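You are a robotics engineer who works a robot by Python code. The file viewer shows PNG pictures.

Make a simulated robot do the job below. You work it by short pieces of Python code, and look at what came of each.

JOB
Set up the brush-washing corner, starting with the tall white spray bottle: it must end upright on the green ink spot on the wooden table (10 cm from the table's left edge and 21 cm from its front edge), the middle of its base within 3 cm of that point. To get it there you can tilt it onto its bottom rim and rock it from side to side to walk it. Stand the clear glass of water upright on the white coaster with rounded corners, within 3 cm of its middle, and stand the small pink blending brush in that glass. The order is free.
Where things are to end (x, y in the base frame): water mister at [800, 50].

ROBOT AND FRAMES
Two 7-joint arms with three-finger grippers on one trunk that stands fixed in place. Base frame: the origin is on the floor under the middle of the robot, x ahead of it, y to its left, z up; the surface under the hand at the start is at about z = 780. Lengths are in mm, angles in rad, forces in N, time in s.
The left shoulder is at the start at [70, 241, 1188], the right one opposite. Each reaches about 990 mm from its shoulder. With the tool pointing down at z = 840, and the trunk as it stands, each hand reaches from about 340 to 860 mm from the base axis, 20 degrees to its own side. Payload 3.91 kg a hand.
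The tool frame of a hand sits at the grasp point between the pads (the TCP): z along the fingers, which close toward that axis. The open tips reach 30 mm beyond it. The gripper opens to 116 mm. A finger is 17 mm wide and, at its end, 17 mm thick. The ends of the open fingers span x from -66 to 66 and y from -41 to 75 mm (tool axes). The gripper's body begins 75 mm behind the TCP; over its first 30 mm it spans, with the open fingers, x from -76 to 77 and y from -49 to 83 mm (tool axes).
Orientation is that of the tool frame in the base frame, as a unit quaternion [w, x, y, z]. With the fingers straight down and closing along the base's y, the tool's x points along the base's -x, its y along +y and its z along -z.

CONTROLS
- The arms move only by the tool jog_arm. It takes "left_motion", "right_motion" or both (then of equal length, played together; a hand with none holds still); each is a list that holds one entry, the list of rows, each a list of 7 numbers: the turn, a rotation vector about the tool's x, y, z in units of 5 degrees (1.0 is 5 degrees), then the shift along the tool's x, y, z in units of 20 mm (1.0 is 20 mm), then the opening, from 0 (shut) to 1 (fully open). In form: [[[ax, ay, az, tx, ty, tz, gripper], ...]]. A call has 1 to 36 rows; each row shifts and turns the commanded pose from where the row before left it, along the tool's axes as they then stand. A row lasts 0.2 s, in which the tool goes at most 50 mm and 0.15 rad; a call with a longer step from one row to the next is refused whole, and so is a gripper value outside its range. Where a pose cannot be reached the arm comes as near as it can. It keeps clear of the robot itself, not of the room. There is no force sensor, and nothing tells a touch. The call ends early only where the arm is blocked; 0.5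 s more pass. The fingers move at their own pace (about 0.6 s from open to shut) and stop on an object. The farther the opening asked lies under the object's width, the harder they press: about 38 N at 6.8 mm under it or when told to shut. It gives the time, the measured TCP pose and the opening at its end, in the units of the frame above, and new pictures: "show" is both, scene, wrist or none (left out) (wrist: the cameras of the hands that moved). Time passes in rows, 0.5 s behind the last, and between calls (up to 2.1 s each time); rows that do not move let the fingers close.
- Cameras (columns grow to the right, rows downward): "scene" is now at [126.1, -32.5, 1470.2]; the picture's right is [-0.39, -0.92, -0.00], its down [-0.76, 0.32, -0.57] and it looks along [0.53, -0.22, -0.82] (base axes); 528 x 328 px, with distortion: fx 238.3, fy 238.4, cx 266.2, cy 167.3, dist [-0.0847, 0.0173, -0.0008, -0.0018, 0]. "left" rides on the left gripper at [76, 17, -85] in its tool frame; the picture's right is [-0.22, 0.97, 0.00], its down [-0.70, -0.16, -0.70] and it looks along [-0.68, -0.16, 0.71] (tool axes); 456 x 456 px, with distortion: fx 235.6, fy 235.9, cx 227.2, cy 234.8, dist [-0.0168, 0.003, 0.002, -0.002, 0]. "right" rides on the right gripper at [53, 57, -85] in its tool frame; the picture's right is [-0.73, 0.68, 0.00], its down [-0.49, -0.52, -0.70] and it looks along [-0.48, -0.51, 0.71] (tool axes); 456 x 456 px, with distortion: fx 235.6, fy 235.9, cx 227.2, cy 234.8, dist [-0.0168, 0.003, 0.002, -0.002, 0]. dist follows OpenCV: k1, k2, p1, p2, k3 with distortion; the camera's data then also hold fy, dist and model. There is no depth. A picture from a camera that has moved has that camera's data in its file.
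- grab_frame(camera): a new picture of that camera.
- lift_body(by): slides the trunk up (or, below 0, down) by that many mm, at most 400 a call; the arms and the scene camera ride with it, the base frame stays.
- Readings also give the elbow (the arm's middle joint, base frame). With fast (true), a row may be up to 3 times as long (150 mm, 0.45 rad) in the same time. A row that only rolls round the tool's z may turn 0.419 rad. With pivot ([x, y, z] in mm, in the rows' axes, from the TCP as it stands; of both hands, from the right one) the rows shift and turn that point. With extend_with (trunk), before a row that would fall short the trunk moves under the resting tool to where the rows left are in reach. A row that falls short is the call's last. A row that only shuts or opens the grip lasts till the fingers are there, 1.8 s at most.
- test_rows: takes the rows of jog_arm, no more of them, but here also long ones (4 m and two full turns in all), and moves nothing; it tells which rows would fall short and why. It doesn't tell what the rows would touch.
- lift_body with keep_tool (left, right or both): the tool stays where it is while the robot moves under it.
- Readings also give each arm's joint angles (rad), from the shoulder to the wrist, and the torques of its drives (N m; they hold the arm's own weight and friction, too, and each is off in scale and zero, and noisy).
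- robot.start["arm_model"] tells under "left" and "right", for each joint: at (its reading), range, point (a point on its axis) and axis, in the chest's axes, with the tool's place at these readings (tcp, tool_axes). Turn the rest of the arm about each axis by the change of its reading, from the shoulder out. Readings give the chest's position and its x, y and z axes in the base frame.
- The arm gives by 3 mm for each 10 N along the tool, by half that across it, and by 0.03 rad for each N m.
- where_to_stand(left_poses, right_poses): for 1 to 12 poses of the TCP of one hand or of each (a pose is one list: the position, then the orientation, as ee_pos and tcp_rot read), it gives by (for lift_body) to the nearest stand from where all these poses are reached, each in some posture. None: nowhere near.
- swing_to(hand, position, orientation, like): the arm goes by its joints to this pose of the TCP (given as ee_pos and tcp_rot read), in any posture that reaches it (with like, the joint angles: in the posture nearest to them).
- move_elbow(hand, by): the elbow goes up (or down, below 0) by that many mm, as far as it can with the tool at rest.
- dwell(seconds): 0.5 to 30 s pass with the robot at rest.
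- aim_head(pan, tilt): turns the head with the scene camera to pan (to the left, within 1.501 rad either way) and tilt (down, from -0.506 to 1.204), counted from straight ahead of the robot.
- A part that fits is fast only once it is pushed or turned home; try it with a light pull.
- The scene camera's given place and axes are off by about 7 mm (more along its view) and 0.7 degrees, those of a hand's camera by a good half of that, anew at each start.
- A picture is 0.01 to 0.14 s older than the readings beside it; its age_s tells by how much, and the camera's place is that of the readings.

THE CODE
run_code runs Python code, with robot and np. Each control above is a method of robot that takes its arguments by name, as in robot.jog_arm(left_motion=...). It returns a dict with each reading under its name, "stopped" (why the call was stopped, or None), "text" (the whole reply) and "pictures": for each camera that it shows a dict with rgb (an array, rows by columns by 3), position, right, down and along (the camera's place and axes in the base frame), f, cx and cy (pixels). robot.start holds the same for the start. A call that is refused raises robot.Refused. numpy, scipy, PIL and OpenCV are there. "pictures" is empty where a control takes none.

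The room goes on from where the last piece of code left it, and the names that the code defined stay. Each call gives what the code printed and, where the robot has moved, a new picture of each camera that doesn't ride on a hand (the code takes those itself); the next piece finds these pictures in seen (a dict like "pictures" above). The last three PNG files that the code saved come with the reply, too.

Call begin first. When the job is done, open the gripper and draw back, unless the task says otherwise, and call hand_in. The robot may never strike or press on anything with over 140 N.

Request:
begin()

```text
The code runs in /workdir/runs/start0.
t: 0.0
left_ee_pos: [590.0, 51.2, 1179.6]
left_tcp_rot: [0.0, 0.0, 1.0, 0.001]
left_gripper_width: 116.1
left_joint angles: [2.714, -0.005, 0.456, 1.541, 0.222, -1.436, 0.902]
left_joint torques: [20.74, 3.13, -1.13, -10.36, -0.08, -0.02, 0.24]
left_elbow: [250.2, 225.3, 1513.9]
right_ee_pos: [572.4, -421.7, 1180.2]
right_tcp_rot: [-0.001, -0.001, 1.0, 0.001]
right_gripper_width: 116.0
right_joint angles: [2.313, 1.117, 1.145, 1.613, 1.066, 2.272, 2.784]
right_joint torques: [23.73, -7.58, 9.97, -4.99, -0.14, 0.05, -0.08]
right_elbow: [219.0, -563.2, 1307.2]
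trunk travel left (down, up): [-725.0, 115.0]
chest position: [4.7, -2.6, 1188.5]
chest axes: [[1.0, 0.0, -0.0038], [0.0, 1.0, 0.0017], [0.0038, -0.0017, 1.0]]
head pan, tilt: [-0.4, 0.96]
at 0 s; pictures: scene
```

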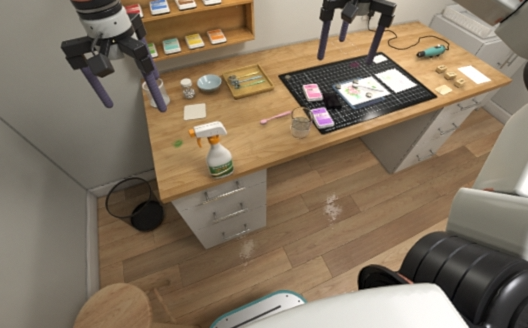

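```python
import numpy as np, cv2
from PIL import Image
print(robot.start.keys())
for k,v in robot.start.items():
    if k not in('pictures','text'): print(k,v)
p=robot.start['pictures']['scene']
print({k:v for k,v in p.items() if k!='rgb'})
def save(p,name,s=2,crop=None):
    im=p['rgb'] if isinstance(p,dict) else p
    if crop: im=im[crop[1]:crop[3],crop[0]:crop[2]]
    im=cv2.resize(im,None,fx=s,fy=s,interpolation=cv2.INTER_CUBIC)
    Image.fromarray(im).save(name)
save(p,'s.png',5,(120,50,360,220))
r=robot.grab_frame(camera='left'); L0=r['pictures']['left']; save(L0,'l.png')
print({k:v for k,v in L0.items() if k!='rgb'})
r=robot.grab_frame(camera='right'); R0=r['pictures']['right']; save(R0,'r.png')
```

```text
dict_keys(['stopped', 'text', 't', 'left_ee_pos', 'left_tcp_rot', 'left_gripper_width', 'left_joint angles', 'left_joint torques', 'left_elbow', 'right_ee_pos', 'right_tcp_rot', 'right_gripper_width', 'right_joint angles', 'right_joint torques', 'right_elbow', 'trunk travel left (down, up)', 'chest position', 'chest axes', 'head pan, tilt', 'pictures', 'arm_model'])
stopped None
t 0.0
left_ee_pos [590.0, 51.2, 1179.6]
left_tcp_rot [0.0, 0.0, 1.0, 0.001]
left_gripper_width 116.1
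left_joint angles [2.714, -0.005, 0.456, 1.541, 0.222, -1.436, 0.902]
left_joint torques [20.74, 3.13, -1.13, -10.36, -0.08, -0.02, 0.24]
left_elbow [250.2, 225.3, 1513.9]
right_ee_pos [572.4, -421.7, 1180.2]
right_tcp_rot [-0.001, -0.001, 1.0, 0.001]
right_gripper_width 116.0
right_joint angles [2.313, 1.117, 1.145, 1.613, 1.066, 2.272, 2.784]
right_joint torques [23.73, -7.58, 9.97, -4.99, -0.14, 0.05, -0.08]
right_elbow [219.0, -563.2, 1307.2]
trunk travel left (down, up) [-725.0, 115.0]
chest position [4.7, -2.6, 1188.5]
chest axes [[1.0, 0.0, -0.0038], [0.0, 1.0, 0.0017], [0.0038, -0.0017, 1.0]]
head pan, tilt [-0.4, 0.96]
arm_model {'left': {'at': [2.71451, -0.00611, 0.45623, 1.54095, 0.22078, -1.43728, 0.90146], 'range': [[-1.15192, 2.96706], [-0.40143, 2.56563], [-2.56563, 2.56563], [0.03491, 2.51327], [-2.86234, 2.86234], [-2.86234, 2.86234], [-3.00197, 3.00197]], 'point': [[65.5, 167.1, 0.3], [65.5, 243.0, 0.2], [111.1, 242.5, 101.4], [244.1, 227.0, 325.6], [360.2, 172.3, 312.8], [580.0, 55.3, 221.9], [580.4, 55.2, 166.9]], 'axis': [[0.0, -1.0, 0.0017], [-0.9118, 0.0007, 0.4107], [-0.4107, 0.0045, -0.9117], [0.404, 0.8974, -0.1775], [-0.8293, 0.4412, 0.343], [-0.6829, -0.5359, 0.4965], [-0.0072, 0.0023, 1.0]], 'slides': [False, False, False, False, False, False, False], 'tcp': [581.6, 54.8, -3.1], 'tool_axes': [[-1.0, 0.0003, -0.0072], [0.0003, 1.0, -0.0023], [0.0072, -0.0023, -1.0]]}, 'right': {'at': [2.31343, 1.11631, 1.14476, 1.61199, 1.06709, 2.27312, 2.78397], 'range': [[-1.15192, 2.96706], [-0.40143, 2.56563], [-2.56563, 2.56563], [0.03491, 2.51327], [-2.86234, 2.86234], [-2.86234, 2.86234], [-3.00197, 3.00197]], 'point': [[65.5, -163.0, 0.9], [65.5, -238.9, 1.0], [101.3, -338.6, 34.3], [213.5, -558.3, 120.1], [333.3, -532.4, 160.0], [563.2, -416.6, 223.3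], [563.6, -416.7, 168.3]], 'axis': [[0.0, -1.0, 0.0017], [0.679, -0.0013, -0.7342], [0.3223, -0.898, 0.2996], [-0.3456, 0.183, 0.9203], [0.8673, 0.4368, 0.2388], [0.3065, 0.8099, -0.5001], [0.0066, -0.0024, -1.0]], 'slides': [False, False, False, False, False, False, False], 'tcp': [564.7, -417.1, -1.7], 'tool_axes': [[-1.0, 0.0001, -0.0066], [0.0001, 1.0, -0.0024], [0.0066, -0.0024, -1.0]]}}
{'position': array([ 126.1,  -32.5, 1470.2]), 'right': array([-3.890e-01, -9.212e-01, -1.000e-04]), 'down': array([-0.7569,  0.3197, -0.57  ]), 'along': array([ 0.5251, -0.2216, -0.8216]), 'f': 238.3, 'cx': 266.2, 'cy': 167.3, 'fy': 238.4, 'dist': array([-0.0847,  0.0173, -0.0008, -0.0018,  0.    ]), 'model': 'radial', 'age_s': 0.018}
{'position': array([ 515. ,   68.2, 1267.2]), 'right': array([0.2231, 0.9748, 0.0016]), 'down': array([ 0.6969, -0.1607,  0.6989]), 'along': array([ 0.6816, -0.1548, -0.7152]), 'f': 235.6, 'cx': 227.2, 'cy': 234.8, 'fy': 235.9, 'dist': array([-0.0168,  0.003 ,  0.002 , -0.002 ,  0.    ]), 'model': 'radial', 'age_s': 0.028}
at 0 s; pictures: s.png, l.png, r.png
```

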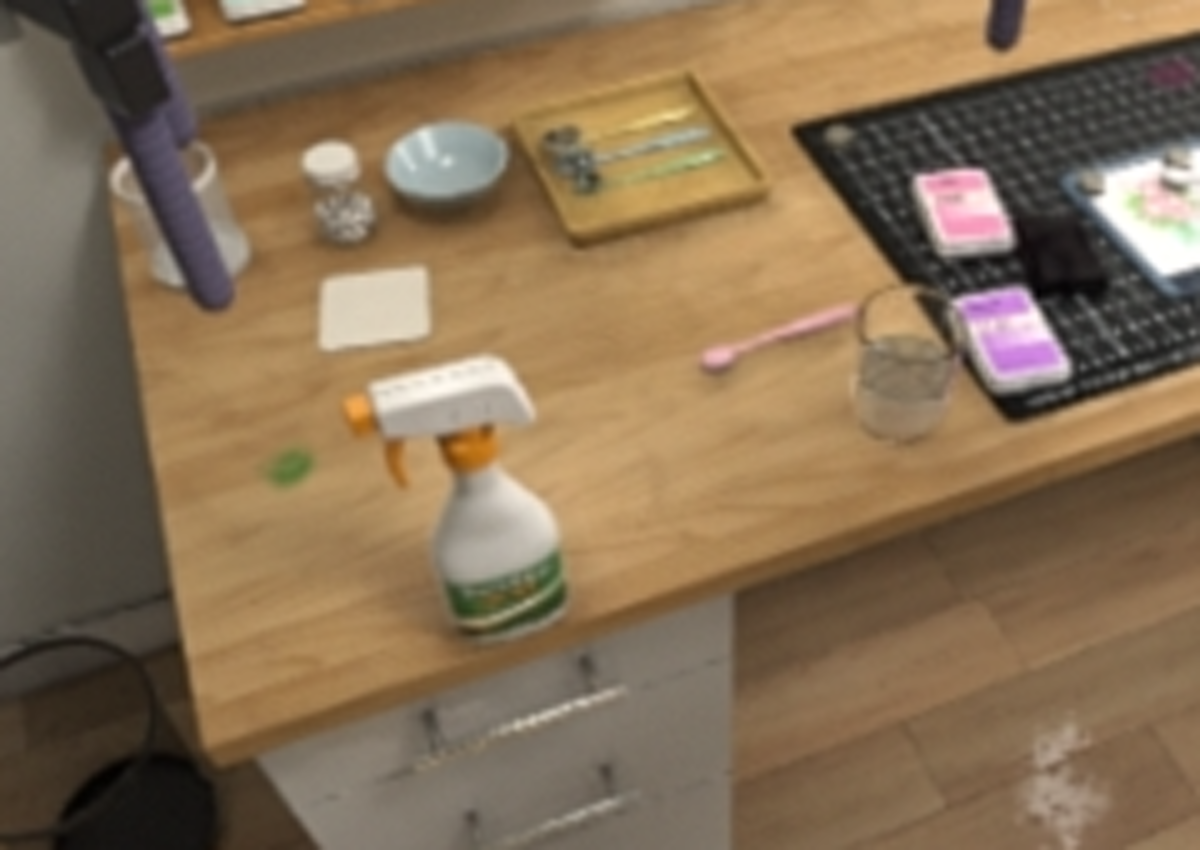

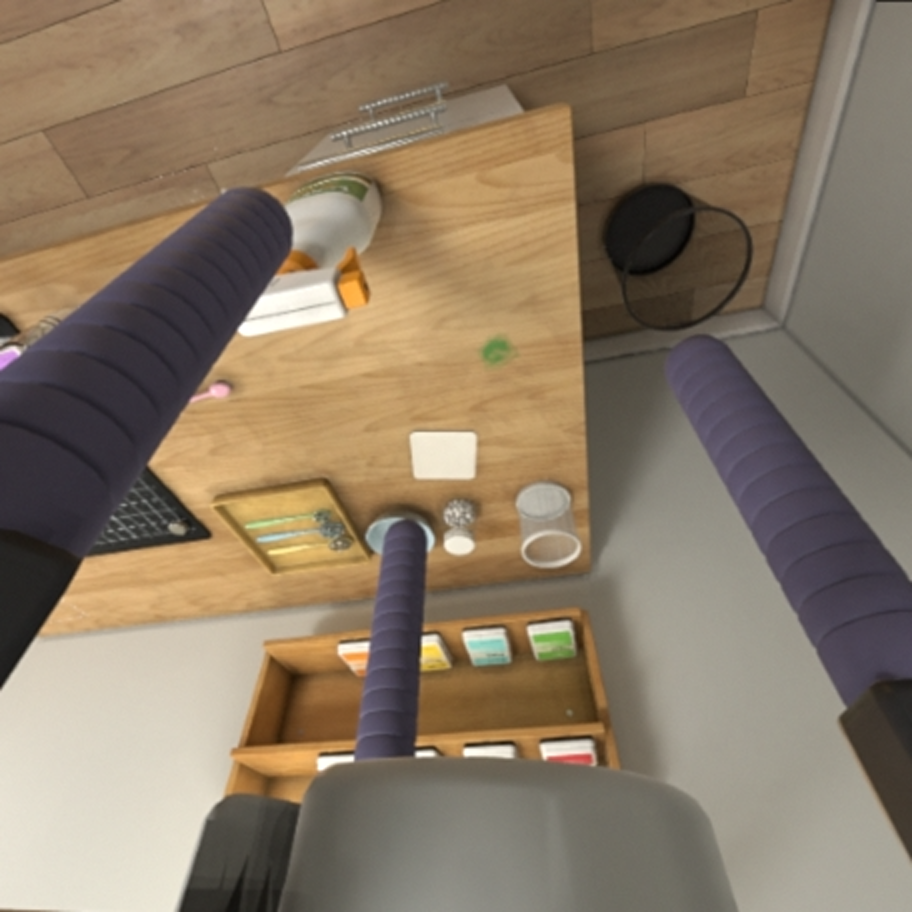

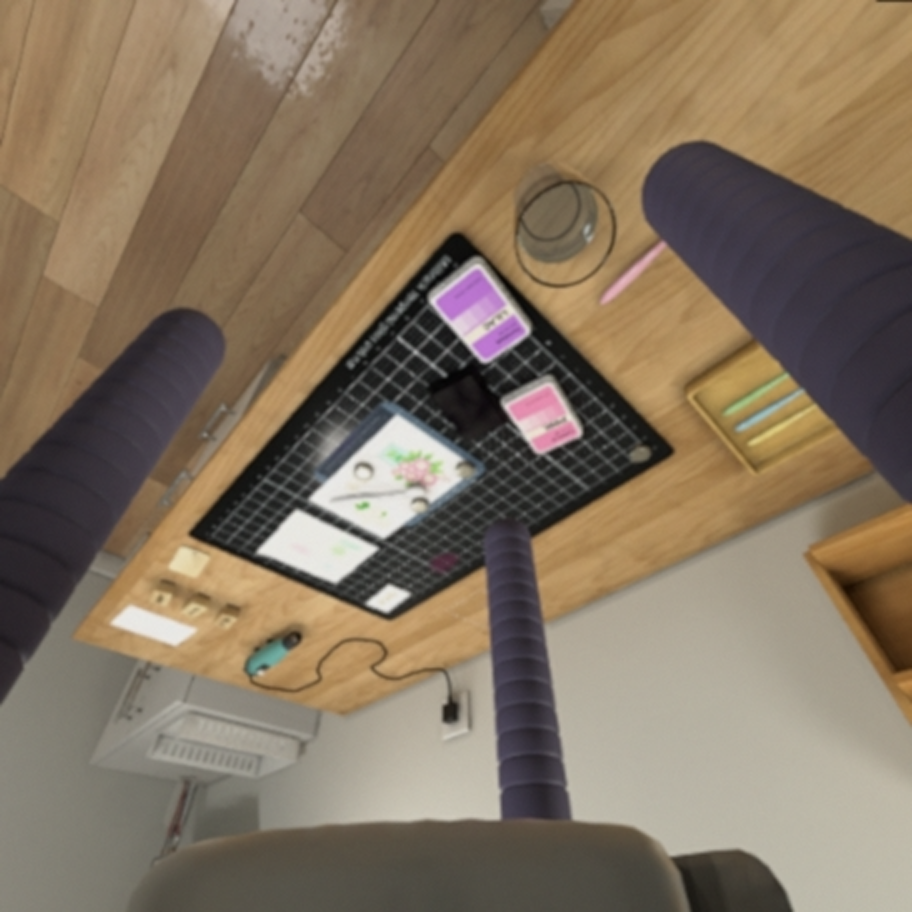

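```python
from scipy.spatial.transform import Rotation as Rot
np.set_printoptions(precision=3,suppress=True,linewidth=160)
def K(p): return np.array([[p['f'],0,p['cx']],[0,p.get('fy',p['f']),p['cy']],[0,0,1]])
def CR(p): return np.array([p['right'],p['down'],p['along']])
def ray(p,u,v):
    q=cv2.undistortPointsIter(np.array([[[u,v]]],float),K(p),np.array(p['dist'],float),None,None,(3,100,1e-9))[0,0]
    d=CR(p).T@np.array([q[0],q[1],1]); return np.array(p['position'],float),d/np.linalg.norm(d)
def onz(p,u,v,z=780):
    o,d=ray(p,u,v); return o+d*(z-o[2])/d[2]
def proj(p,P):
    P=np.atleast_2d(np.array(P,float)); c=(P-p['position'])@CR(p).T
    return cv2.projectPoints(c,np.zeros(3),np.zeros(3),K(p),np.array(p['dist'],float))[0][:,0]
def tri(*obs):
    A=np.zeros((3,3));b=np.zeros(3);rs=[]
    for p,u,v in obs:
        o,d=ray(p,u,v);M=np.eye(3)-np.outer(d,d);A+=M;b+=M@o;rs.append((o,M))
    x=np.linalg.solve(A,b); return x,[round(float(np.linalg.norm(M@(x-o))),1) for o,M in rs]
S0=robot.start['pictures']['scene']
def sc(x,y): return (120+(x+.5)/5-.5,50+(y+.5)/5-.5)
def h(x,y): return ((x+.5)/2-.5,(y+.5)/2-.5)
print('spot',tri((S0,*sc(290,467)),(L0,*h(497,351))),onz(S0,*sc(290,467)),onz(L0,*h(497,351)))
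print('coaster',tri((S0,*sc(375,308)),(L0,*h(444,455))),onz(S0,*sc(375,308)),onz(L0,*h(444,455)))
print('corner',tri((S0,*sc(207,752)),(L0,*h(570,105))))
print('brush head',tri((S0,*sc(716,358)),(L0,*h(220,390))))
print('brush end',onz(R0,*h(602,301),785),onz(S0,*sc(858,310),785))
print('nozzle',tri((S0,*sc(355,412)),(L0,*h(358,290))))
print('head back',tri((S0,*sc(500,362)),(L0,*h(240,328))))
print('glass rim',tri((S0,*sc(908,325)),(R0,*h(565,233))))
print('glass base',onz(S0,*sc(900,402)),onz(R0,*h(549,203)))
print('bottle base',onz(S0,*sc(505,605)))
print('mat corner',tri((S0,*sc(793,130)),(R0,*h(674,452)),(L0,*h(212,536))))
```

```text
spot (array([802.62 ,  51.937, 780.162]), [1.9, 1.9]) [803.853  50.305 780.   ] [801.812  53.647 780.   ]
coaster (array([950.204, -48.295, 780.11 ]), [3.4, 3.4]) [954.174 -50.68  780.   ] [947.062 -45.543 780.   ]
corner (array([590.07 , 152.612, 766.065]), [0.6, 0.6])
brush head (array([ 780.174, -292.65 ,  780.37 ]), [2.7, 2.7])
brush end [ 785.041 -417.664  785.   ] [ 785.477 -425.042  785.   ]
nozzle (array([618.239, -14.928, 993.712]), [1.5, 1.5])
head back (array([626.878, -99.37 , 989.441]), [2.3, 2.3])
glass rim (array([ 665.06 , -395.116,  882.024]), [0.8, 0.8])
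glass base [ 681.582 -411.038  780.   ] [ 672.017 -396.365  780.   ]
bottle base [616.323 -66.205 780.   ]
mat corner (array([1048.842, -480.605,  774.634]), [6.7, 3.1, 5.1])
at 0 s; pictures: none, as the robot has not moved
```

```python
def q2R(q): return Rot.from_quat([q[1],q[2],q[3],q[0]])
def R2q(R):
    q=R.as_quat(); return [float(q[3]),float(q[0]),float(q[1]),float(q[2])]
cmd={s:[np.array(robot.start[s+'_ee_pos'],float),q2R(robot.start[s+'_tcp_rot']),1.0] for s in('left','right')}
last=robot.start
def meas(s,r=None):
    r=r or last
    return np.array(r[s+'_ee_pos'],float),q2R(r[s+'_tcp_rot'])
def sync(s):
    cmd[s][0],cmd[s][1]=meas(s)
def rows_for(s,poses,start=None):
    P,R=(start or cmd[s])[:2]; rows=[]
    for (p,r,g) in poses:
        rv=(R.inv()*r).as_rotvec(); t=R.inv().apply(np.array(p)-P)
        rows.append([*map(float,np.degrees(rv)/5),*map(float,t/20),float(g)]); P,R=np.array(p,float),r
    return rows
def seg(a,b,step=30,astep=0.1,n=None,ease=False):
    p0,r0,g0=a;p1,r1,g1=b;p0=np.array(p0,float);p1=np.array(p1,float)
    rv=(r0.inv()*r1).as_rotvec()
    k=1.57 if ease else 1
    n=n or max(1,int(np.ceil(k*max(np.linalg.norm(p1-p0)/step,np.linalg.norm(rv)/astep))))
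    out=[]
    for i in range(1,n+1):
        t=i/n
        if ease: t=.5-.5*np.cos(np.pi*t)
        out.append((p0+(p1-p0)*t,r0*Rot.from_rotvec(rv*t),g0+(g1-g0)*t))
    return out
def report(s):
    p,r=meas(s)
    print(s,'t',last['t'],'pos',p,'err',p-cmd[s][0],'aerr',np.degrees((r*cmd[s][1].inv()).as_rotvec()),'w',last[s+'_gripper_width'],'stopped',last['stopped'])
    print('   q',last[s+'_joint angles'],'tau',last[s+'_joint torques'],'elbow',last[s+'_elbow'],'chest z',last['chest position'][2])
def play(s,poses,show='none',quiet=False,**kw):
    global last
    for i in range(0,len(poses),36):
        ch=poses[i:i+36]
        last=robot.jog_arm(**{s+'_motion':[rows_for(s,ch)]},show=show if i+36>=len(poses) else 'none',**kw)
        cmd[s]=[np.array(ch[-1][0],float),ch[-1][1],ch[-1][2]]
        if last['stopped']:
            print('STOPPED',last['text']); sync(s); break
    if not quiet: report(s)
    return last
def move(s,p=None,R=None,g=None,step=35,astep=0.12,show='none',ease=True,quiet=False,**kw):
    c=cmd[s]; b=(c[0] if p is None else np.array(p,float),c[1] if R is None else R,c[2] if g is None else g)
    return play(s,seg(c,b,step,astep,ease=ease),show,quiet,**kw)
def grip(s,g,n=3,show='none'):
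    c=cmd[s]; return play(s,[(c[0],c[1],g)]*n,show)
def test(s,poses):
    r=robot.test_rows(**{s+'_motion':[rows_for(s,poses)]}); print(r['text']); return r
DOWN=q2R([0,0,1,0])
def Rz(d): return Rot.from_euler('z',d,degrees=True)
def Ry(d): return Rot.from_euler('y',d,degrees=True)
def Rx(d): return Rot.from_euler('x',d,degrees=True)
def pic(c): return robot.grab_frame(camera=c)['pictures'][c]
r=robot.aim_head(pan=-0.72,tilt=0.45); G=[r['pictures']['scene']]; W=[pic('right')]
for g in (0.6,0.25,0.0):
    r=grip('right',g,4,show='both'); G.append(r['pictures']['scene']); W.append(r['pictures']['right'])
save(np.hstack([p['rgb'][60:230,200:340] for p in G]),'g.png',3)
save(np.hstack([p['rgb'] for p in W]),'w.png',1)
```

```text
right t 3.5 pos [ 572.  -420.  1181.5] err [-0.4  1.7  1.3] aerr [-0.     0.115  0.   ] w 69.8 stopped None
   q [2.316, 1.117, 1.145, 1.614, 1.068, 2.279, 2.784] tau [23.43, -7.51, 10.26, -5.21, -0.1, 0.06, -0.06] elbow [216.8, -561.0, 1305.5] chest z 1188.5
right t 4.9 pos [ 572.2 -420.1 1181.8] err [-0.2  1.6  1.6] aerr [0. 0. 0.] w 29.4 stopped None
   q [2.318, 1.117, 1.145, 1.616, 1.066, 2.278, 2.784] tau [22.85, -7.94, 10.05, -5.3, -0.19, 0.02, -0.09] elbow [219.1, -560.7, 1309.7] chest z 1188.5
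right t 10.7 pos [ 572.  -420.  1181.5] err [-0.4  1.7  1.3] aerr [0. 0. 0.] w 8.1 stopped None
   q [2.318, 1.117, 1.145, 1.616, 1.068, 2.278, 2.784] tau [22.93, -7.66, 9.99, -5.11, -0.14, 0.05, -0.06] elbow [218.1, -558.9, 1307.0] chest z 1188.5
at 11 s; pictures: scene, g.png, w.png
```

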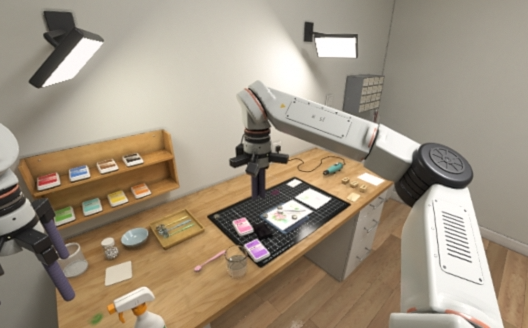

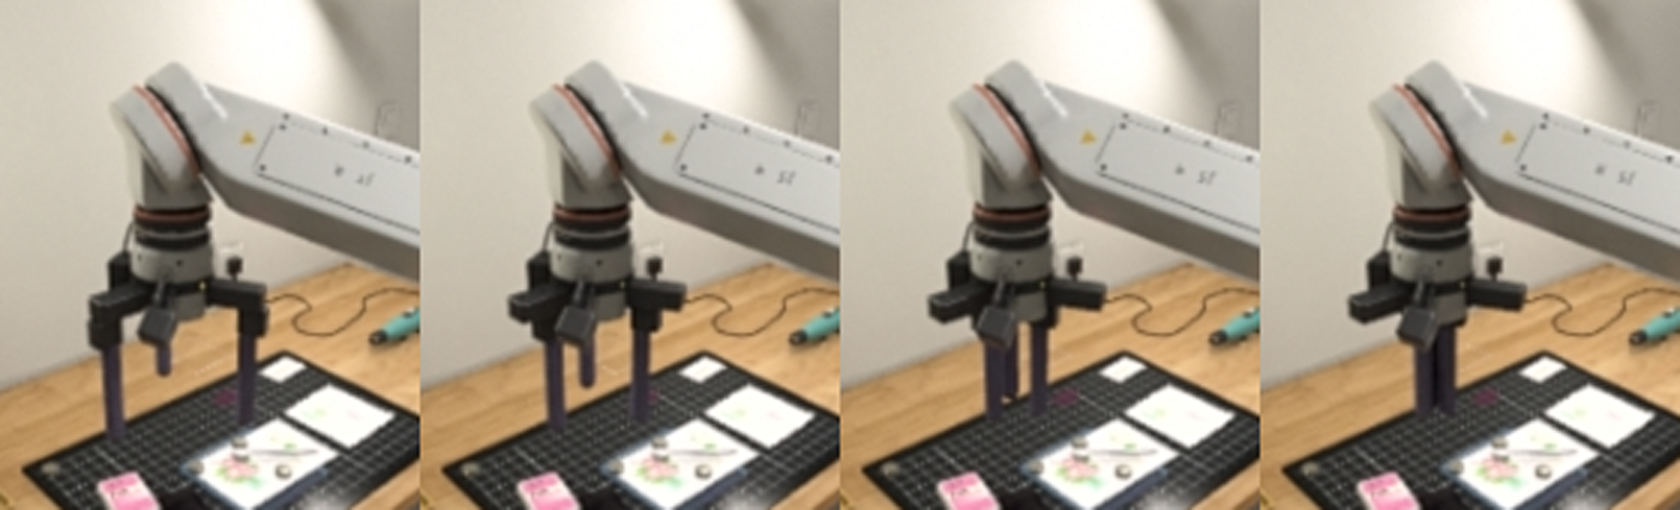

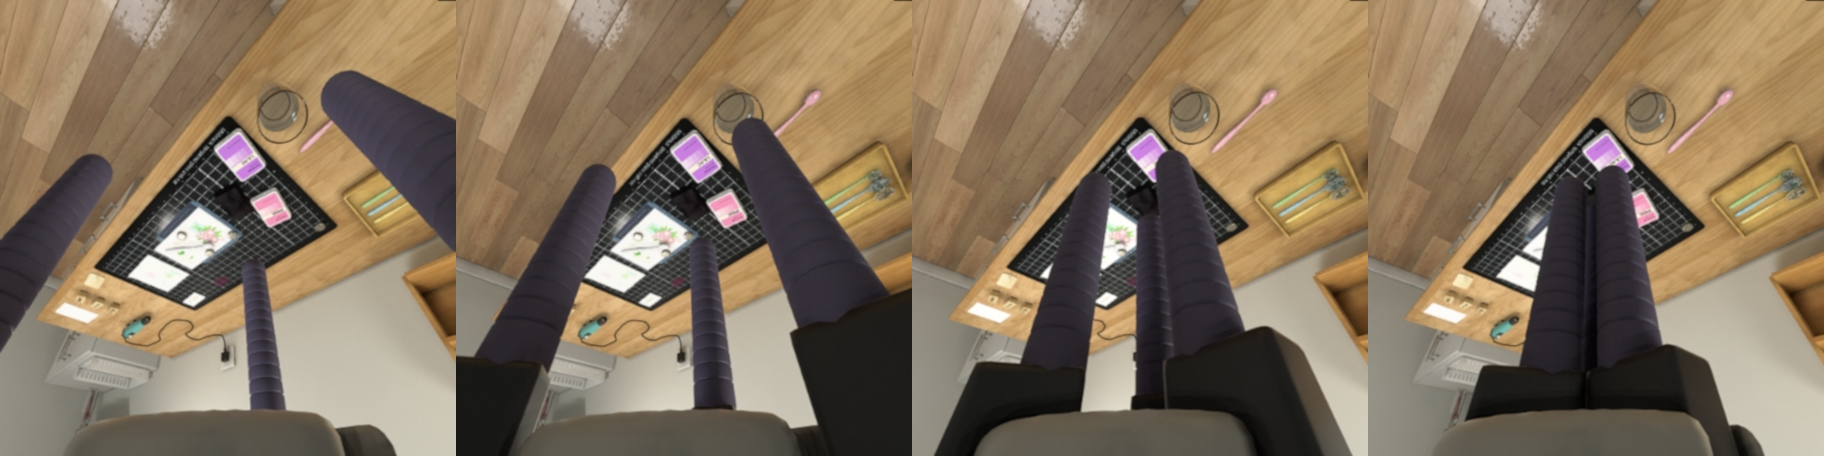

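```python
grip('right',1.0,2)
robot.aim_head(pan=-0.15,tilt=0.85)
tgt=(np.array([480,-60,1080.]),DOWN,1.0)
test('left',seg(cmd['left'],tgt))
r=move('left',[480,-60,1080],show='wrist'); B1=r['pictures']['left']; save(B1,'b1.png')
```

```text
right t 14.4 pos [ 571.9 -419.9 1181.2] err [-0.5  1.8  1. ] aerr [-0.115 -0.     0.   ] w 115.7 stopped None
   q [2.318, 1.119, 1.145, 1.62, 1.066, 2.276, 2.787] tau [23.21, -7.6, 10.1, -4.82, -0.13, 0.05, -0.08] elbow [219.4, -560.7, 1308.6] chest z 1188.5
every row is in reach
left t 18.7 pos [ 479.3  -60.  1082.5] err [-0.7  0.   2.5] aerr [0.    0.115 0.   ] w 116.1 stopped None
   q [2.733, -0.115, 0.686, 1.824, 0.082, -1.098, 1.1] tau [17.51, 8.58, -0.75, -8.9, 0.02, -0.06, 0.31] elbow [236.1, 177.1, 1514.6] chest z 1188.6
at 19 s; pictures: scene, b1.png
```

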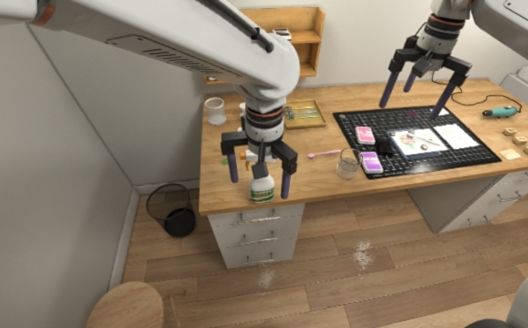

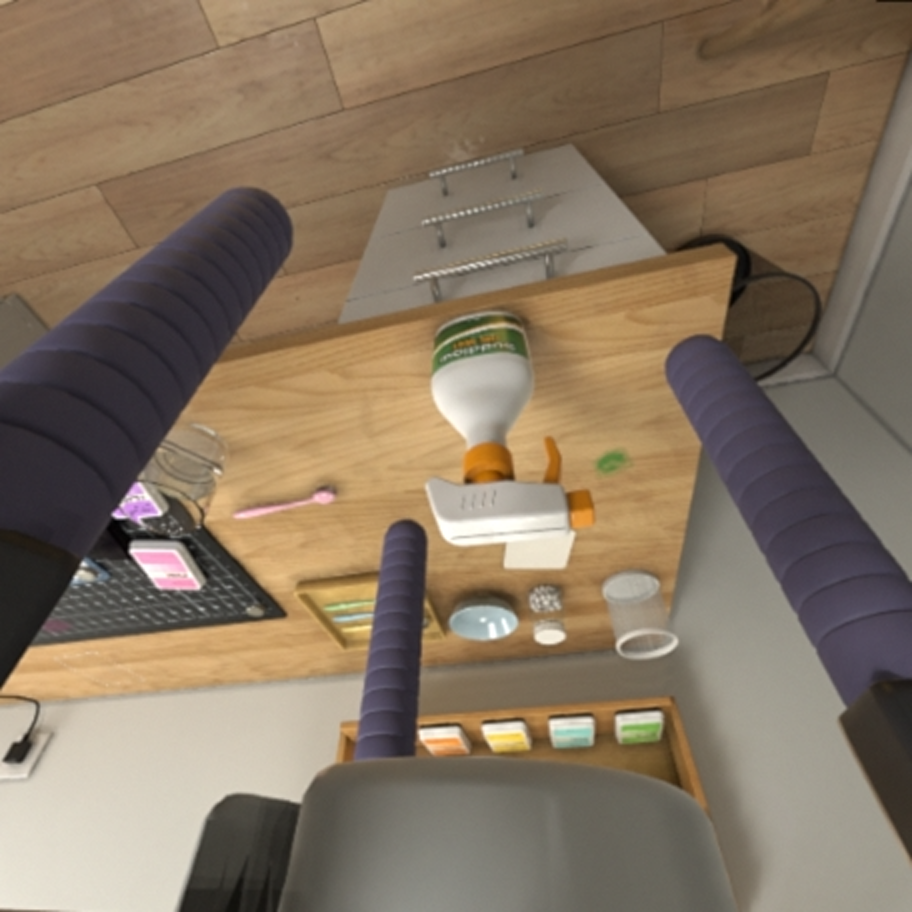

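```python
r=move('left',[490,-60,950],show='wrist'); B2=r['pictures']['left']; save(B2,'b2.png')
move('left',[490,-60,1080],quiet=True)
tgt=(np.array([620,40,1070.]),Rz(-77)*DOWN,1.0)
test('left',seg(cmd['left'],tgt))
r=move('left',tgt[0],tgt[1],show='wrist'); B3=r['pictures']['left']; save(B3,'b3.png')
tgt=(np.array([622,95,930.]),Rz(-77)*DOWN,1.0)
move('left',[622,95,1070],quiet=True)
r=move('left',tgt[0],tgt[1],show='wrist'); B4=r['pictures']['left']; save(B4,'b4.png')
```

```text
left t 20.3 pos [489.4 -57.1 951.7] err [-0.6  2.9  1.7] aerr [0.    0.115 0.   ] w 116.1 stopped None
   q [2.536, -0.248, 0.586, 1.848, -0.038, -0.782, 1.009] tau [19.52, 8.43, -1.47, -6.65, -0.19, 0.01, 0.17] elbow [295.2, 131.9, 1463.3] chest z 1188.6
every row is in reach
left t 25.9 pos [ 620.7   38.4 1071.7] err [ 0.7 -1.6  1.7] aerr [ 0.179 -0.143  0.235] w 116.1 stopped None
   q [2.327, 0.23, 0.799, 1.543, -0.358, -1.398, -0.099] tau [25.38, -0.33, 4.58, -8.08, -0.2, -0.05, 0.27] elbow [348.3, 302.6, 1424.0] chest z 1188.2
left t 28.8 pos [621.4  95.9 930.3] err [-0.6  0.9  0.3] aerr [-0.34   0.124  0.074] w 116.1 stopped None
   q [2.155, 0.309, 0.693, 1.639, -0.628, -1.124, -0.169] tau [25.63, -1.42, 5.97, -6.66, -0.21, 0.04, 0.18] elbow [383.7, 333.2, 1362.1] chest z 1187.2
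at 29 s; pictures: scene, b2.png, b3.png, b4.png
```

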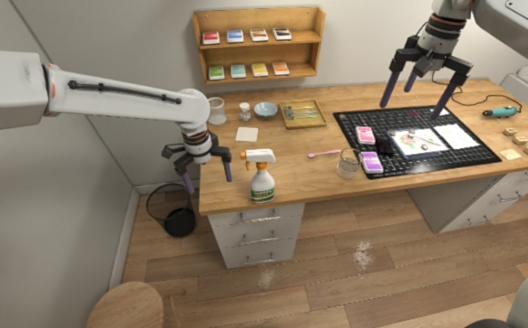

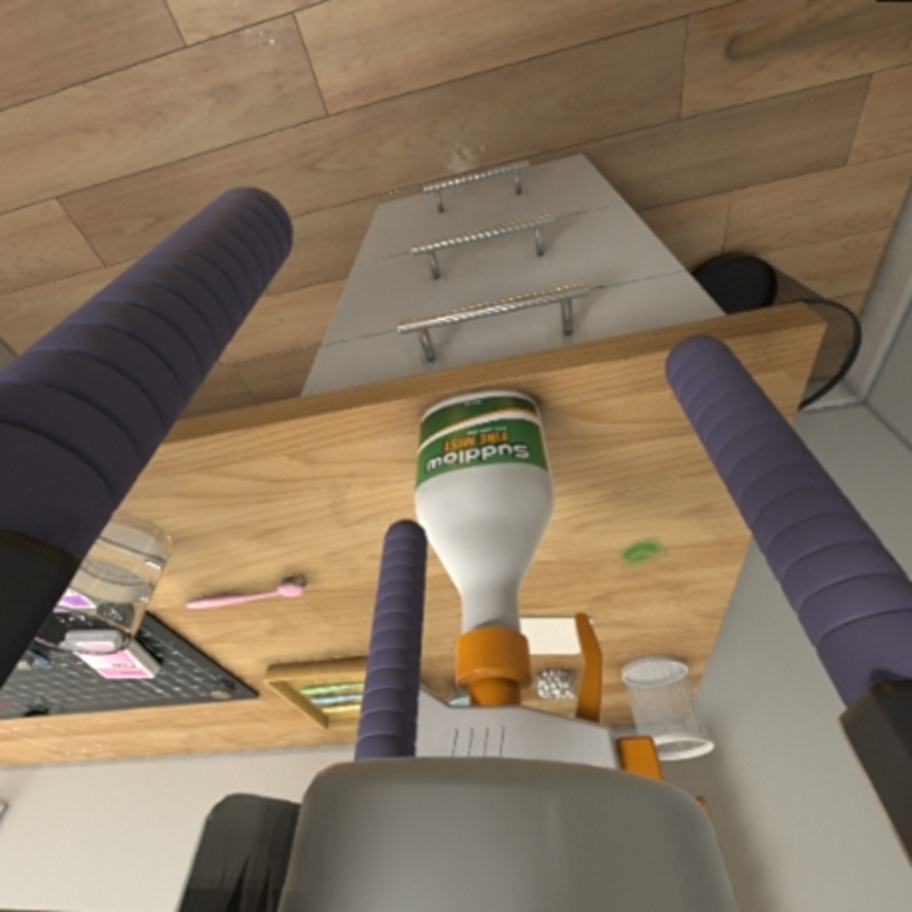

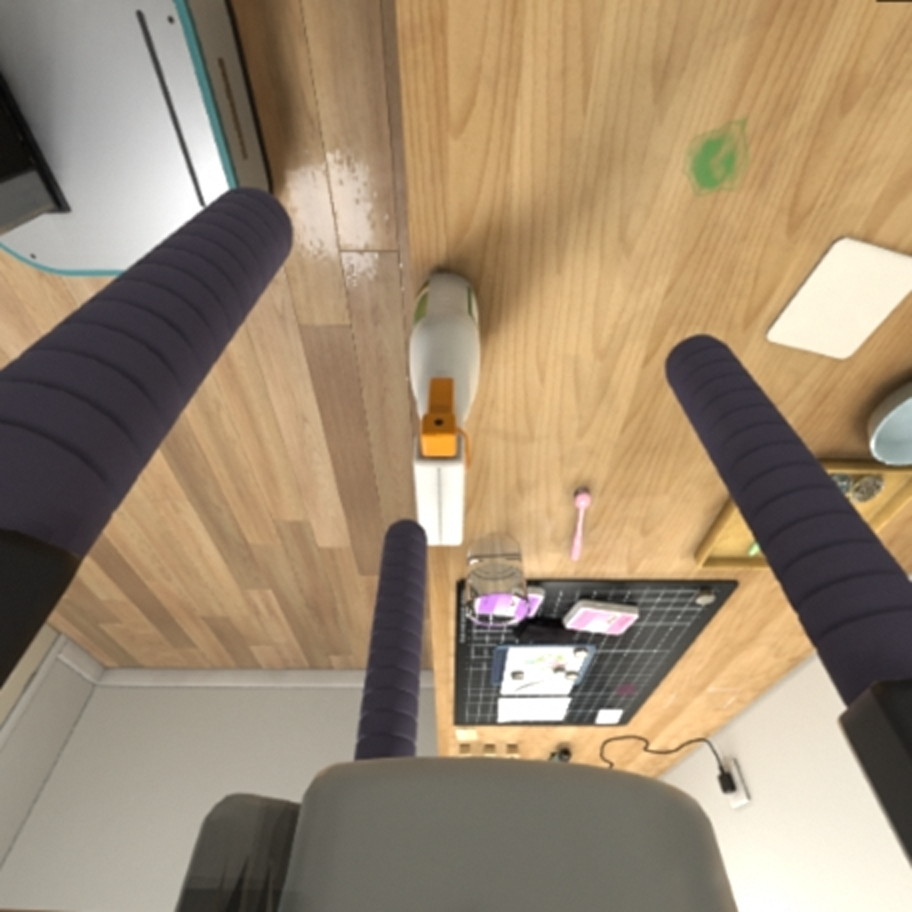

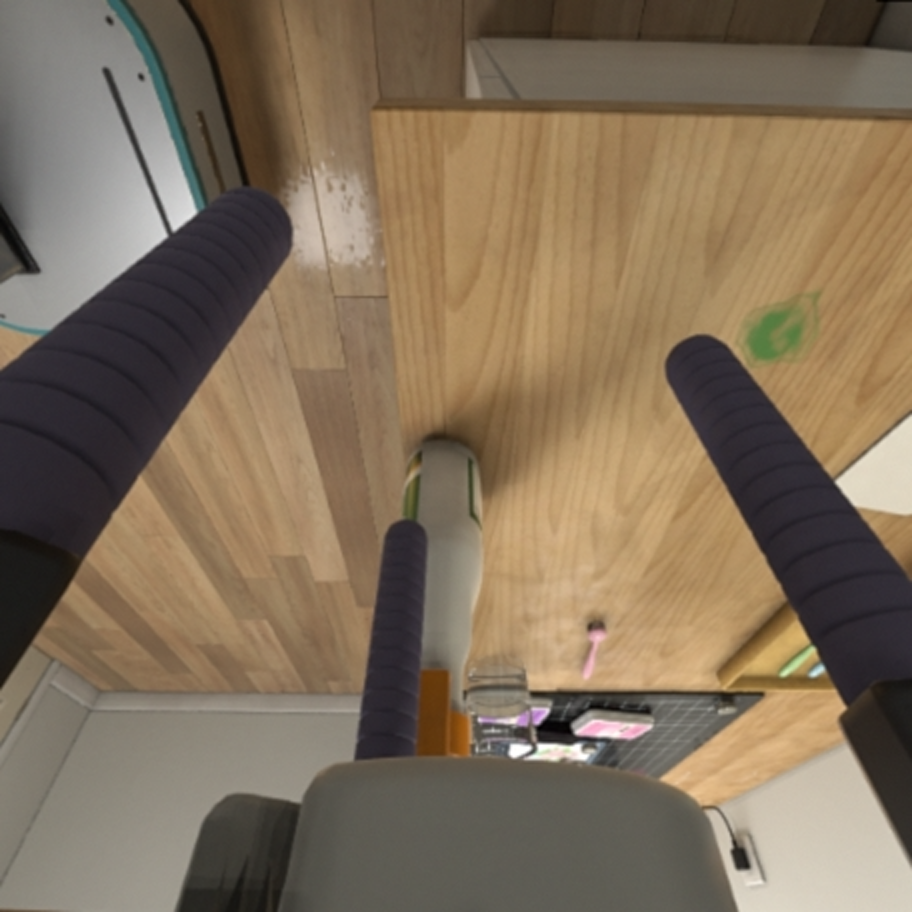

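```python
move('left',[622,95,1070],quiet=True)
print('spot',tri((L0,*h(497,351)),(B1,*h(611,462)),(B2,*h(641,552)),(B3,*h(715,160)),(B4,*h(778,332))))
print('corner',tri((L0,*h(571,108)),(B1,*h(737,256)),(B2,*h(826,321)),(B4,*h(372,110))))
print('brush head top',tri((L0,*h(220,390)),(B1,*h(324,497)),(B2,*h(291,591)),(B3,*h(583,500)),(B4,*h(597,635))))
print('brush end',tri((B1,*h(235,515)),(B2,*h(187,606)),(B3,*h(575,560)),(B4,*h(587,679))))
print('mat corner',tri((L0,*h(212,536)),(B1,*h(286,616)),(B2,*h(259,696)),(B3,*h(739,582)),(B4,*h(765,693))))
save(B1,'c1.png',8,(200,140,310,290)); save(B3,'c3.png',8,(180,125,280,325)); save(B2,'c2.png',6,(180,180,350,390))
```

```text
spot (array([798.947,  49.909, 782.625]), [4.0, 0.7, 0.5, 2.4, 1.4])
corner (array([588.144, 147.53 , 783.49 ]), [3.6, 0.7, 1.8, 3.3])
brush head top (array([ 769.542, -282.518,  793.658]), [2.6, 1.0, 0.5, 2.5, 1.5])
brush end (array([ 785.749, -413.217,  784.796]), [1.7, 2.0, 2.6, 0.8])
mat corner (array([1037.283, -470.7  ,  781.426]), [3.4, 1.5, 1.9, 4.4, 0.3])
at 31 s; pictures: scene, c1.png, c3.png, c2.png
```

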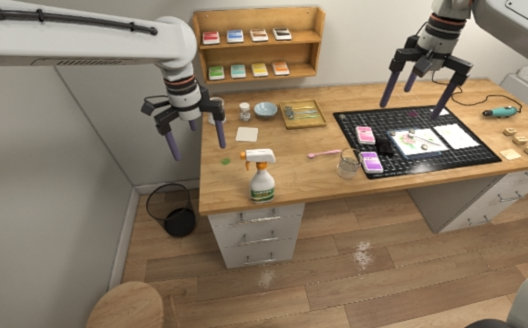

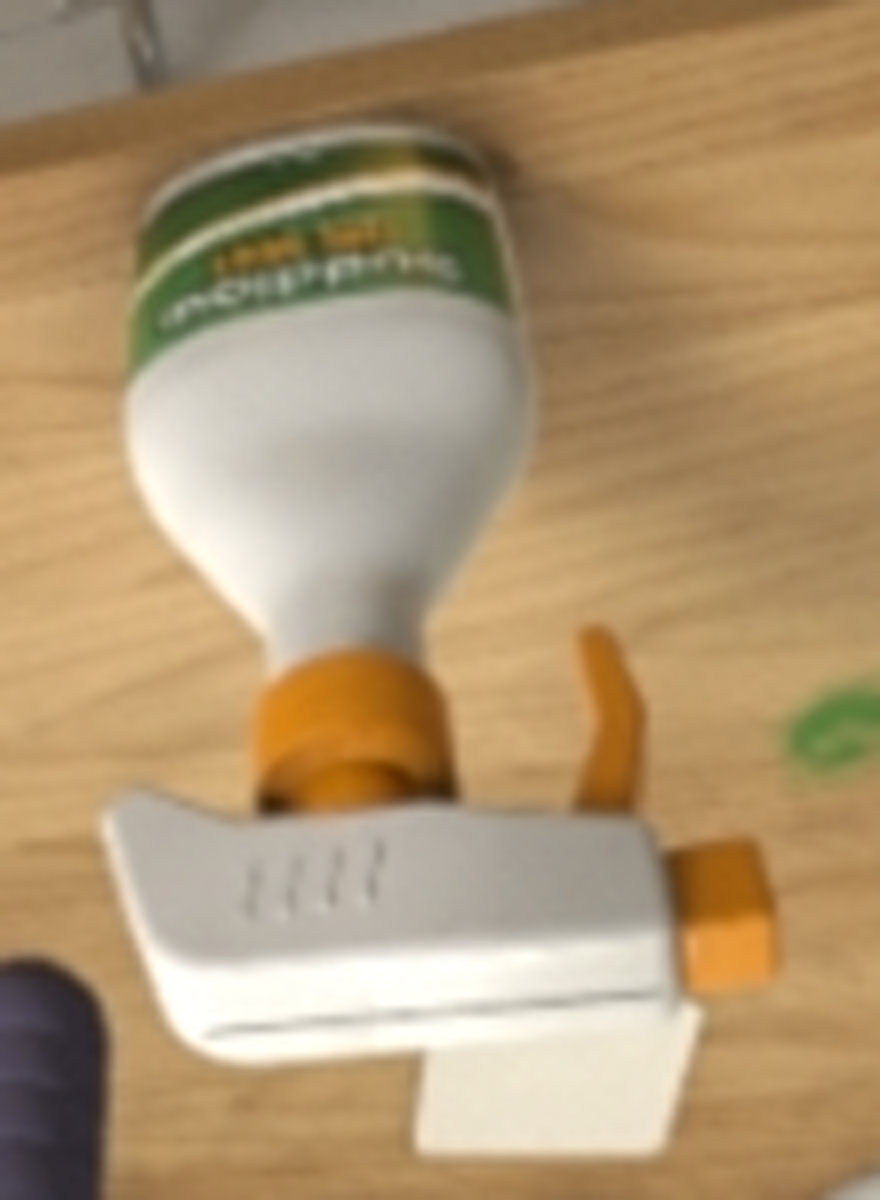

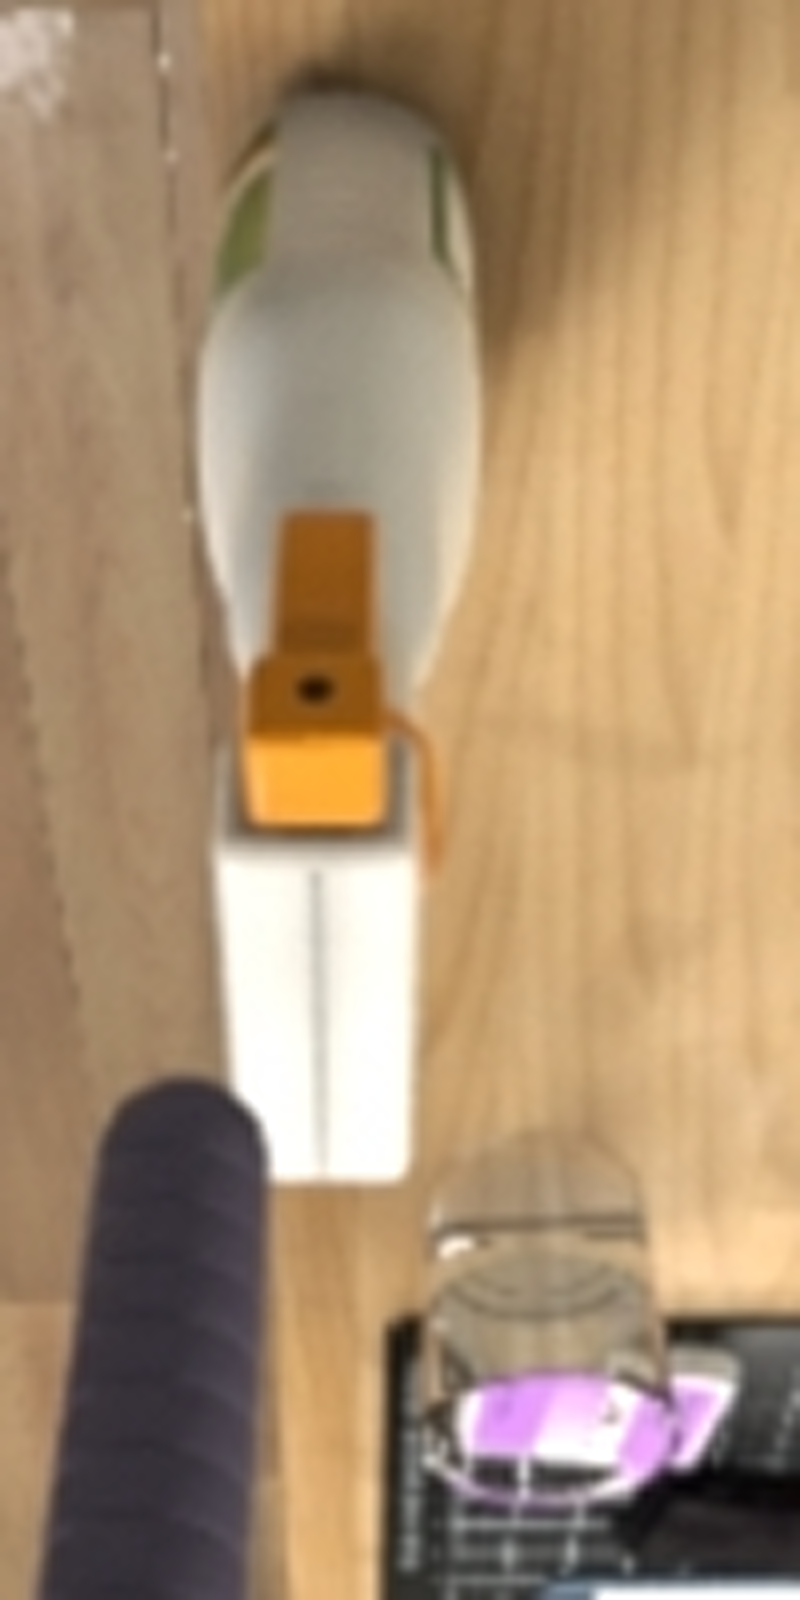

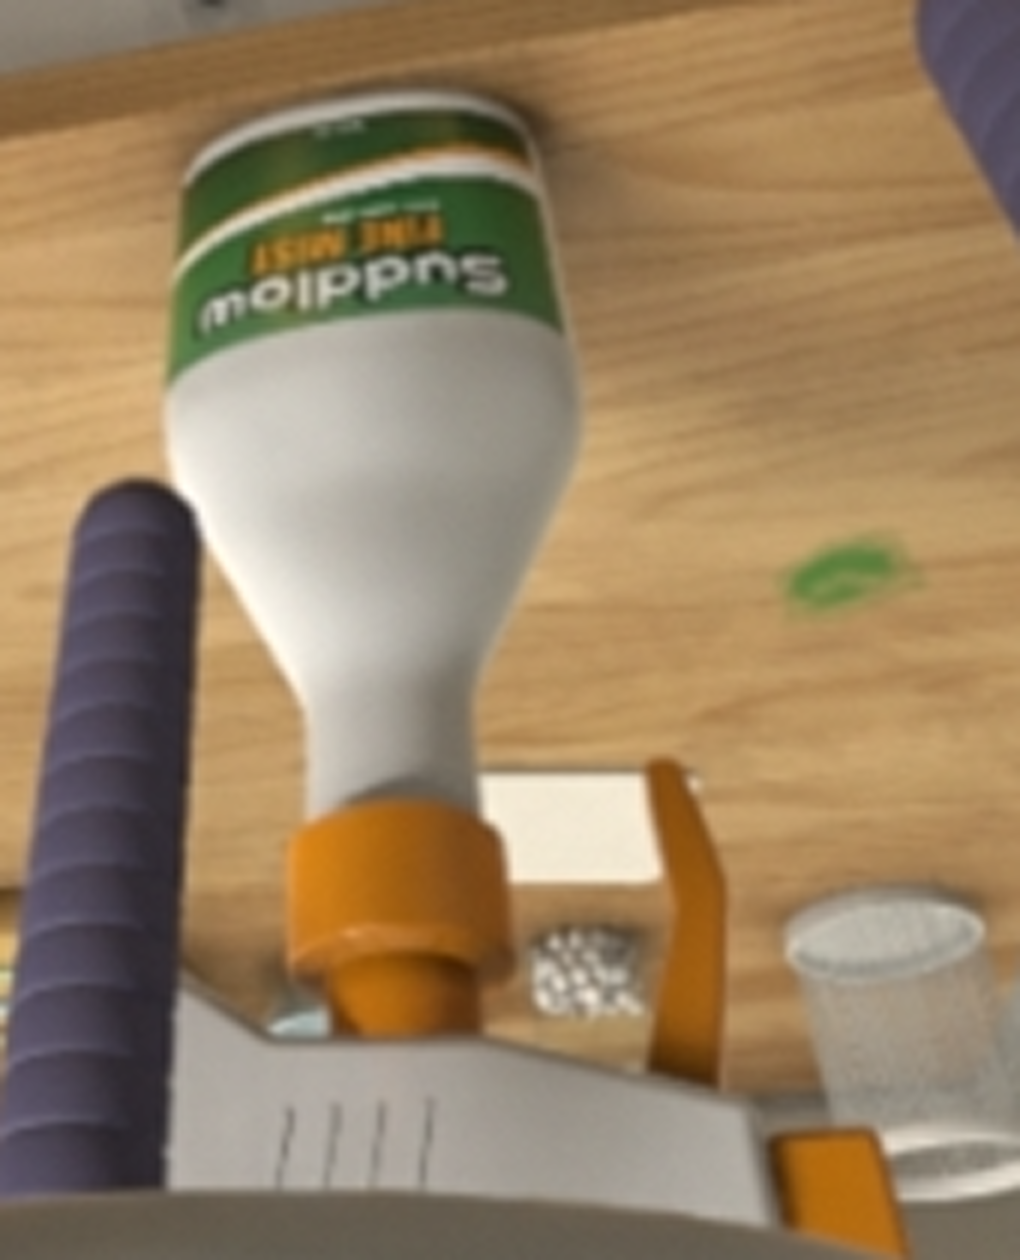

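```python
from scipy.optimize import least_squares
def cr(x0,y0,s): return lambda x,y:(x0+(x+.5)/s-.5,y0+(y+.5)/s-.5)
c1=cr(200,140,8);c3=cr(180,125,8);c2=cr(180,180,6)
def adj(p,x):
    q=dict(p);M=CR(p);M2=Rot.from_rotvec(x[:3]).as_matrix()@M
    q['position']=np.array(p['position'])+M.T@x[3:6];q['right'],q['down'],q['along']=M2;return q
tracks={'spot':[(L0,*h(497,351)),(B1,*h(611,462)),(B2,*h(641,552)),(B3,*h(715,160)),(B4,*h(778,332))],
'corner':[(L0,*h(571,108)),(B1,*h(737,256)),(B2,*h(826,321)),(B4,*h(372,110))],
'bh':[(L0,*h(220,390)),(B1,*h(324,497)),(B2,*h(291,591)),(B3,*h(583,500)),(B4,*h(597,635))],
'be':[(B1,*h(235,515)),(B2,*h(187,606)),(B3,*h(575,560)),(B4,*h(587,679))],
'mat':[(L0,*h(212,536)),(B1,*h(286,616)),(B2,*h(259,696)),(B3,*h(739,582)),(B4,*h(765,693))],
'seamF':[(B1,*c1(662,992)),(B3,*c3(316,872))],
'seamB':[(B1,*c1(205,1033)),(B3,*c3(322,1180))],
'trig':[(B1,*c1(595,627)),(B3,*c3(329,512)),(B2,*c2(663,760)),],
}
def calib(tracks,zs):
    names=list(tracks);X0=np.concatenate([tri(*tracks[n])[0] for n in names])
    def f(v):
        out=[v[:3]/0.007,v[3:6]/2.5]
        for i,n in enumerate(names):
            P=v[6+3*i:9+3*i]
            for p,a,b in tracks[n]: out.append((proj(adj(p,v[:6]),P)[0]-[a,b])/0.8)
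            if n in zs: out.append([(P[2]-zs[n])/2])
        return np.concatenate(out)
    s=least_squares(f,np.r_[np.zeros(6),X0],loss='soft_l1',x_scale='jac')
    print('mount',np.degrees(s.x[:3]),s.x[3:6],'rms',np.sqrt(np.mean(s.fun**2)))
    for i,n in enumerate(names): print(n,s.x[6+3*i:9+3*i])
    return s.x[:6]
XL=calib(tracks,{'spot':780,'corner':780,'mat':782})
aL=lambda p:adj(p,XL)
def onplane(p,u,v,ax,val):
    o,d=ray(p,u,v);return o+d*(val-o[ax])/d[ax]
xs=tri((aL(B1),*c1(662,992)),(aL(B3),*c3(316,872)))[0][0]
for n,pt in dict(colL=(288,900),colR=(512,900),neckL=(307,750),neckR=(475,750),bodyL=(166,410),bodyR=(581,400),baseL=(185,180),baseR=(535,135)).items():
    print(n,onplane(aL(B2),*c2(*pt),0,xs))
for n,pt in dict(front=(370,92),fL=(200,160),fR=(515,110)).items(): print(n,onz(aL(B2),*c2(*pt),781))
for n,pt in dict(end=(345,90),e1=(275,125),e2=(440,130)).items(): print(n,onz(aL(B3),*c3(*pt),781))
print('end4',onz(aL(B4),*h(441,438),781))
for n,pt in dict(hl=(215,850),hr=(420,850),hbl=(240,1150),hbr=(410,1170)).items(): print(n,onz(aL(B3),*c3(*pt),995))
for n,pt in dict(bl=(197,430),br=(483,430)).items(): print(n,onz(aL(B3),*c3(*pt),870))
for n,pt in dict(tail=(110,810),u1=(230,822),u2=(430,802),u3=(655,825),t1=(190,965),t2=(665,945)).items(): print(n,onplane(aL(B1),*c1(*pt),0,xs-11))
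```

```text
mount [0.054 0.13  0.259] [-1.079 -1.261 -4.229] rms 0.5911951053541882
spot [799.21   50.48  779.628]
corner [585.265 147.671 780.812]
bh [ 769.968 -286.496  792.067]
be [ 786.824 -418.069  783.696]
mat [1040.197 -475.06   781.072]
seamF [ 612.547  -27.82  1006.203]
seamB [ 612.247  -92.727 1001.637]
trig [611.868 -27.077 933.314]
colL [612.581 -85.009 948.78 ]
colR [612.581 -51.815 952.07 ]
neckL [612.581 -81.882 924.532]
neckR [612.581 -54.932 927.895]
bodyL [ 612.581 -110.67   844.55 ]
bodyR [612.581 -28.214 858.69 ]
baseL [ 612.581 -110.698  768.912]
baseR [612.581 -26.462 775.767]
front [588.843 -61.058 781.   ]
fL [ 598.682 -102.571  781.   ]
fR [600.696 -30.36  781.   ]
end [612.312 -28.646 781.   ]
e1 [598.113 -35.8   781.   ]
e2 [631.46  -36.576 781.   ]
end4 [610.798 -28.518 781.   ]
hl [599.837 -34.63  995.   ]
hr [624.35 -34.47 995.  ]
hbl [600.097 -92.883 995.   ]
hbr [624.172 -97.374 995.   ]
bl [587.648 -52.602 870.   ]
br [637.387 -52.254 870.   ]
tail [ 601.581 -106.281  965.641]
u1 [601.581 -87.057 972.264]
u2 [601.581 -56.539 974.537]
u3 [601.581 -25.128 985.801]
t1 [601.581 -92.866 999.195]
t2 [ 601.581  -27.254 1007.545]
at 31 s; pictures: none, as the robot has not moved
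```

```python
print('collar top',onplane(aL(B2),*c2(400,928),0,596),'bottom',onplane(aL(B2),*c2(400,800),0,596))
def U(phi): return np.array([np.cos(np.radians(phi)),np.sin(np.radians(phi)),0])
# bottle frame: origin base middle, x toward nozzle, z up
C0=np.array([612.4,-68.5,780]);PH0=90.
RG=Rx(-20)*Rz(-90)*DOWN; PG=np.array([605.6,-59.5,995.])
print(RG.as_matrix())
gp=Rz(PH0).inv().apply(PG-C0); gR=Rz(PH0).inv()*RG
A=38.
def bpose(c,phi,side,tilt,dphi):
    piv=c+side*A*U(phi); Rb=Rz(phi+dphi)*Ry(side*tilt)
    return piv-Rb.apply([side*A,0,0]),Rb
def step(c,phi,side,phi2,g=0.0,tilt=7,press=1.5):
    d=phi2-phi; n=max(3,int(np.ceil(abs(d)/5)))
    seq=[(tilt*t,0) for t in(.2,.5,.8,1)]+[(tilt,d*(.5-.5*np.cos(np.pi*i/n))) for i in range(1,n+1)]+[(tilt*t,d) for t in(.8,.5,.2,0)]
    out=[]
    for t,dd in seq:
        o,Rb=bpose(c,phi,side,t,dd); out.append((o+Rb.apply(gp)-[0,0,press],Rb*gR,g))
    return out,bpose(c,phi,side,0,d)[0],phi2
def plan(c,phi,side,n,T=np.array([800,50,780.]),phiend=108):
    def sim(v):
        cc,ph,s=c.copy(),phi,side
        for p2 in v: cc=cc+s*A*(U(ph)-U(p2)); ph=p2; s=-s
        return cc
    v0=np.array([143 if side*(-1)**i>0 else 101 for i in range(n)],float); v0[-1]=phiend
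    return least_squares(lambda v:np.r_[(sim(v)-T)[:2]*3,(v-v0)*.2],v0).x
v=plan(C0,PH0,1,8);print(v)
c,ph,s=C0,PH0,1;allp=[]
for p2 in v:
    o,c,ph=step(c,ph,s,p2);s=-s;allp.append(o);print(c,ph)
key=[(PG+[0,0,70],RG,1),(PG,RG,1)]
for o in allp: key+= [o[3],o[-5],o[-1]]
test('left',key)
```

```text
collar top [596.    -65.959 961.546] bottom [596.    -64.947 943.454]
[[-0.     1.    -0.   ]
 [ 0.94   0.    -0.342]
 [-0.342 -0.    -0.94 ]]
[143.964 101.726 143.964 101.726 143.964 101.726 143.964 108.234]
[643.129 -52.855 780.   ] 143.96407283394782
[666.135 -38.003 780.   ] 101.72556152462039
[689.141 -23.151 780.   ] 143.96407278743203
[712.147  -8.299 780.   ] 101.7255616634869
[735.153   6.553 780.   ] 143.96407278234003
[758.159  21.404 780.   ] 101.7255616634869
[781.165  36.256 780.   ] 143.96407281357986
[800.004  49.993 780.   ] 108.23387532898815
every row is in reach
at 31 s; pictures: scene
```

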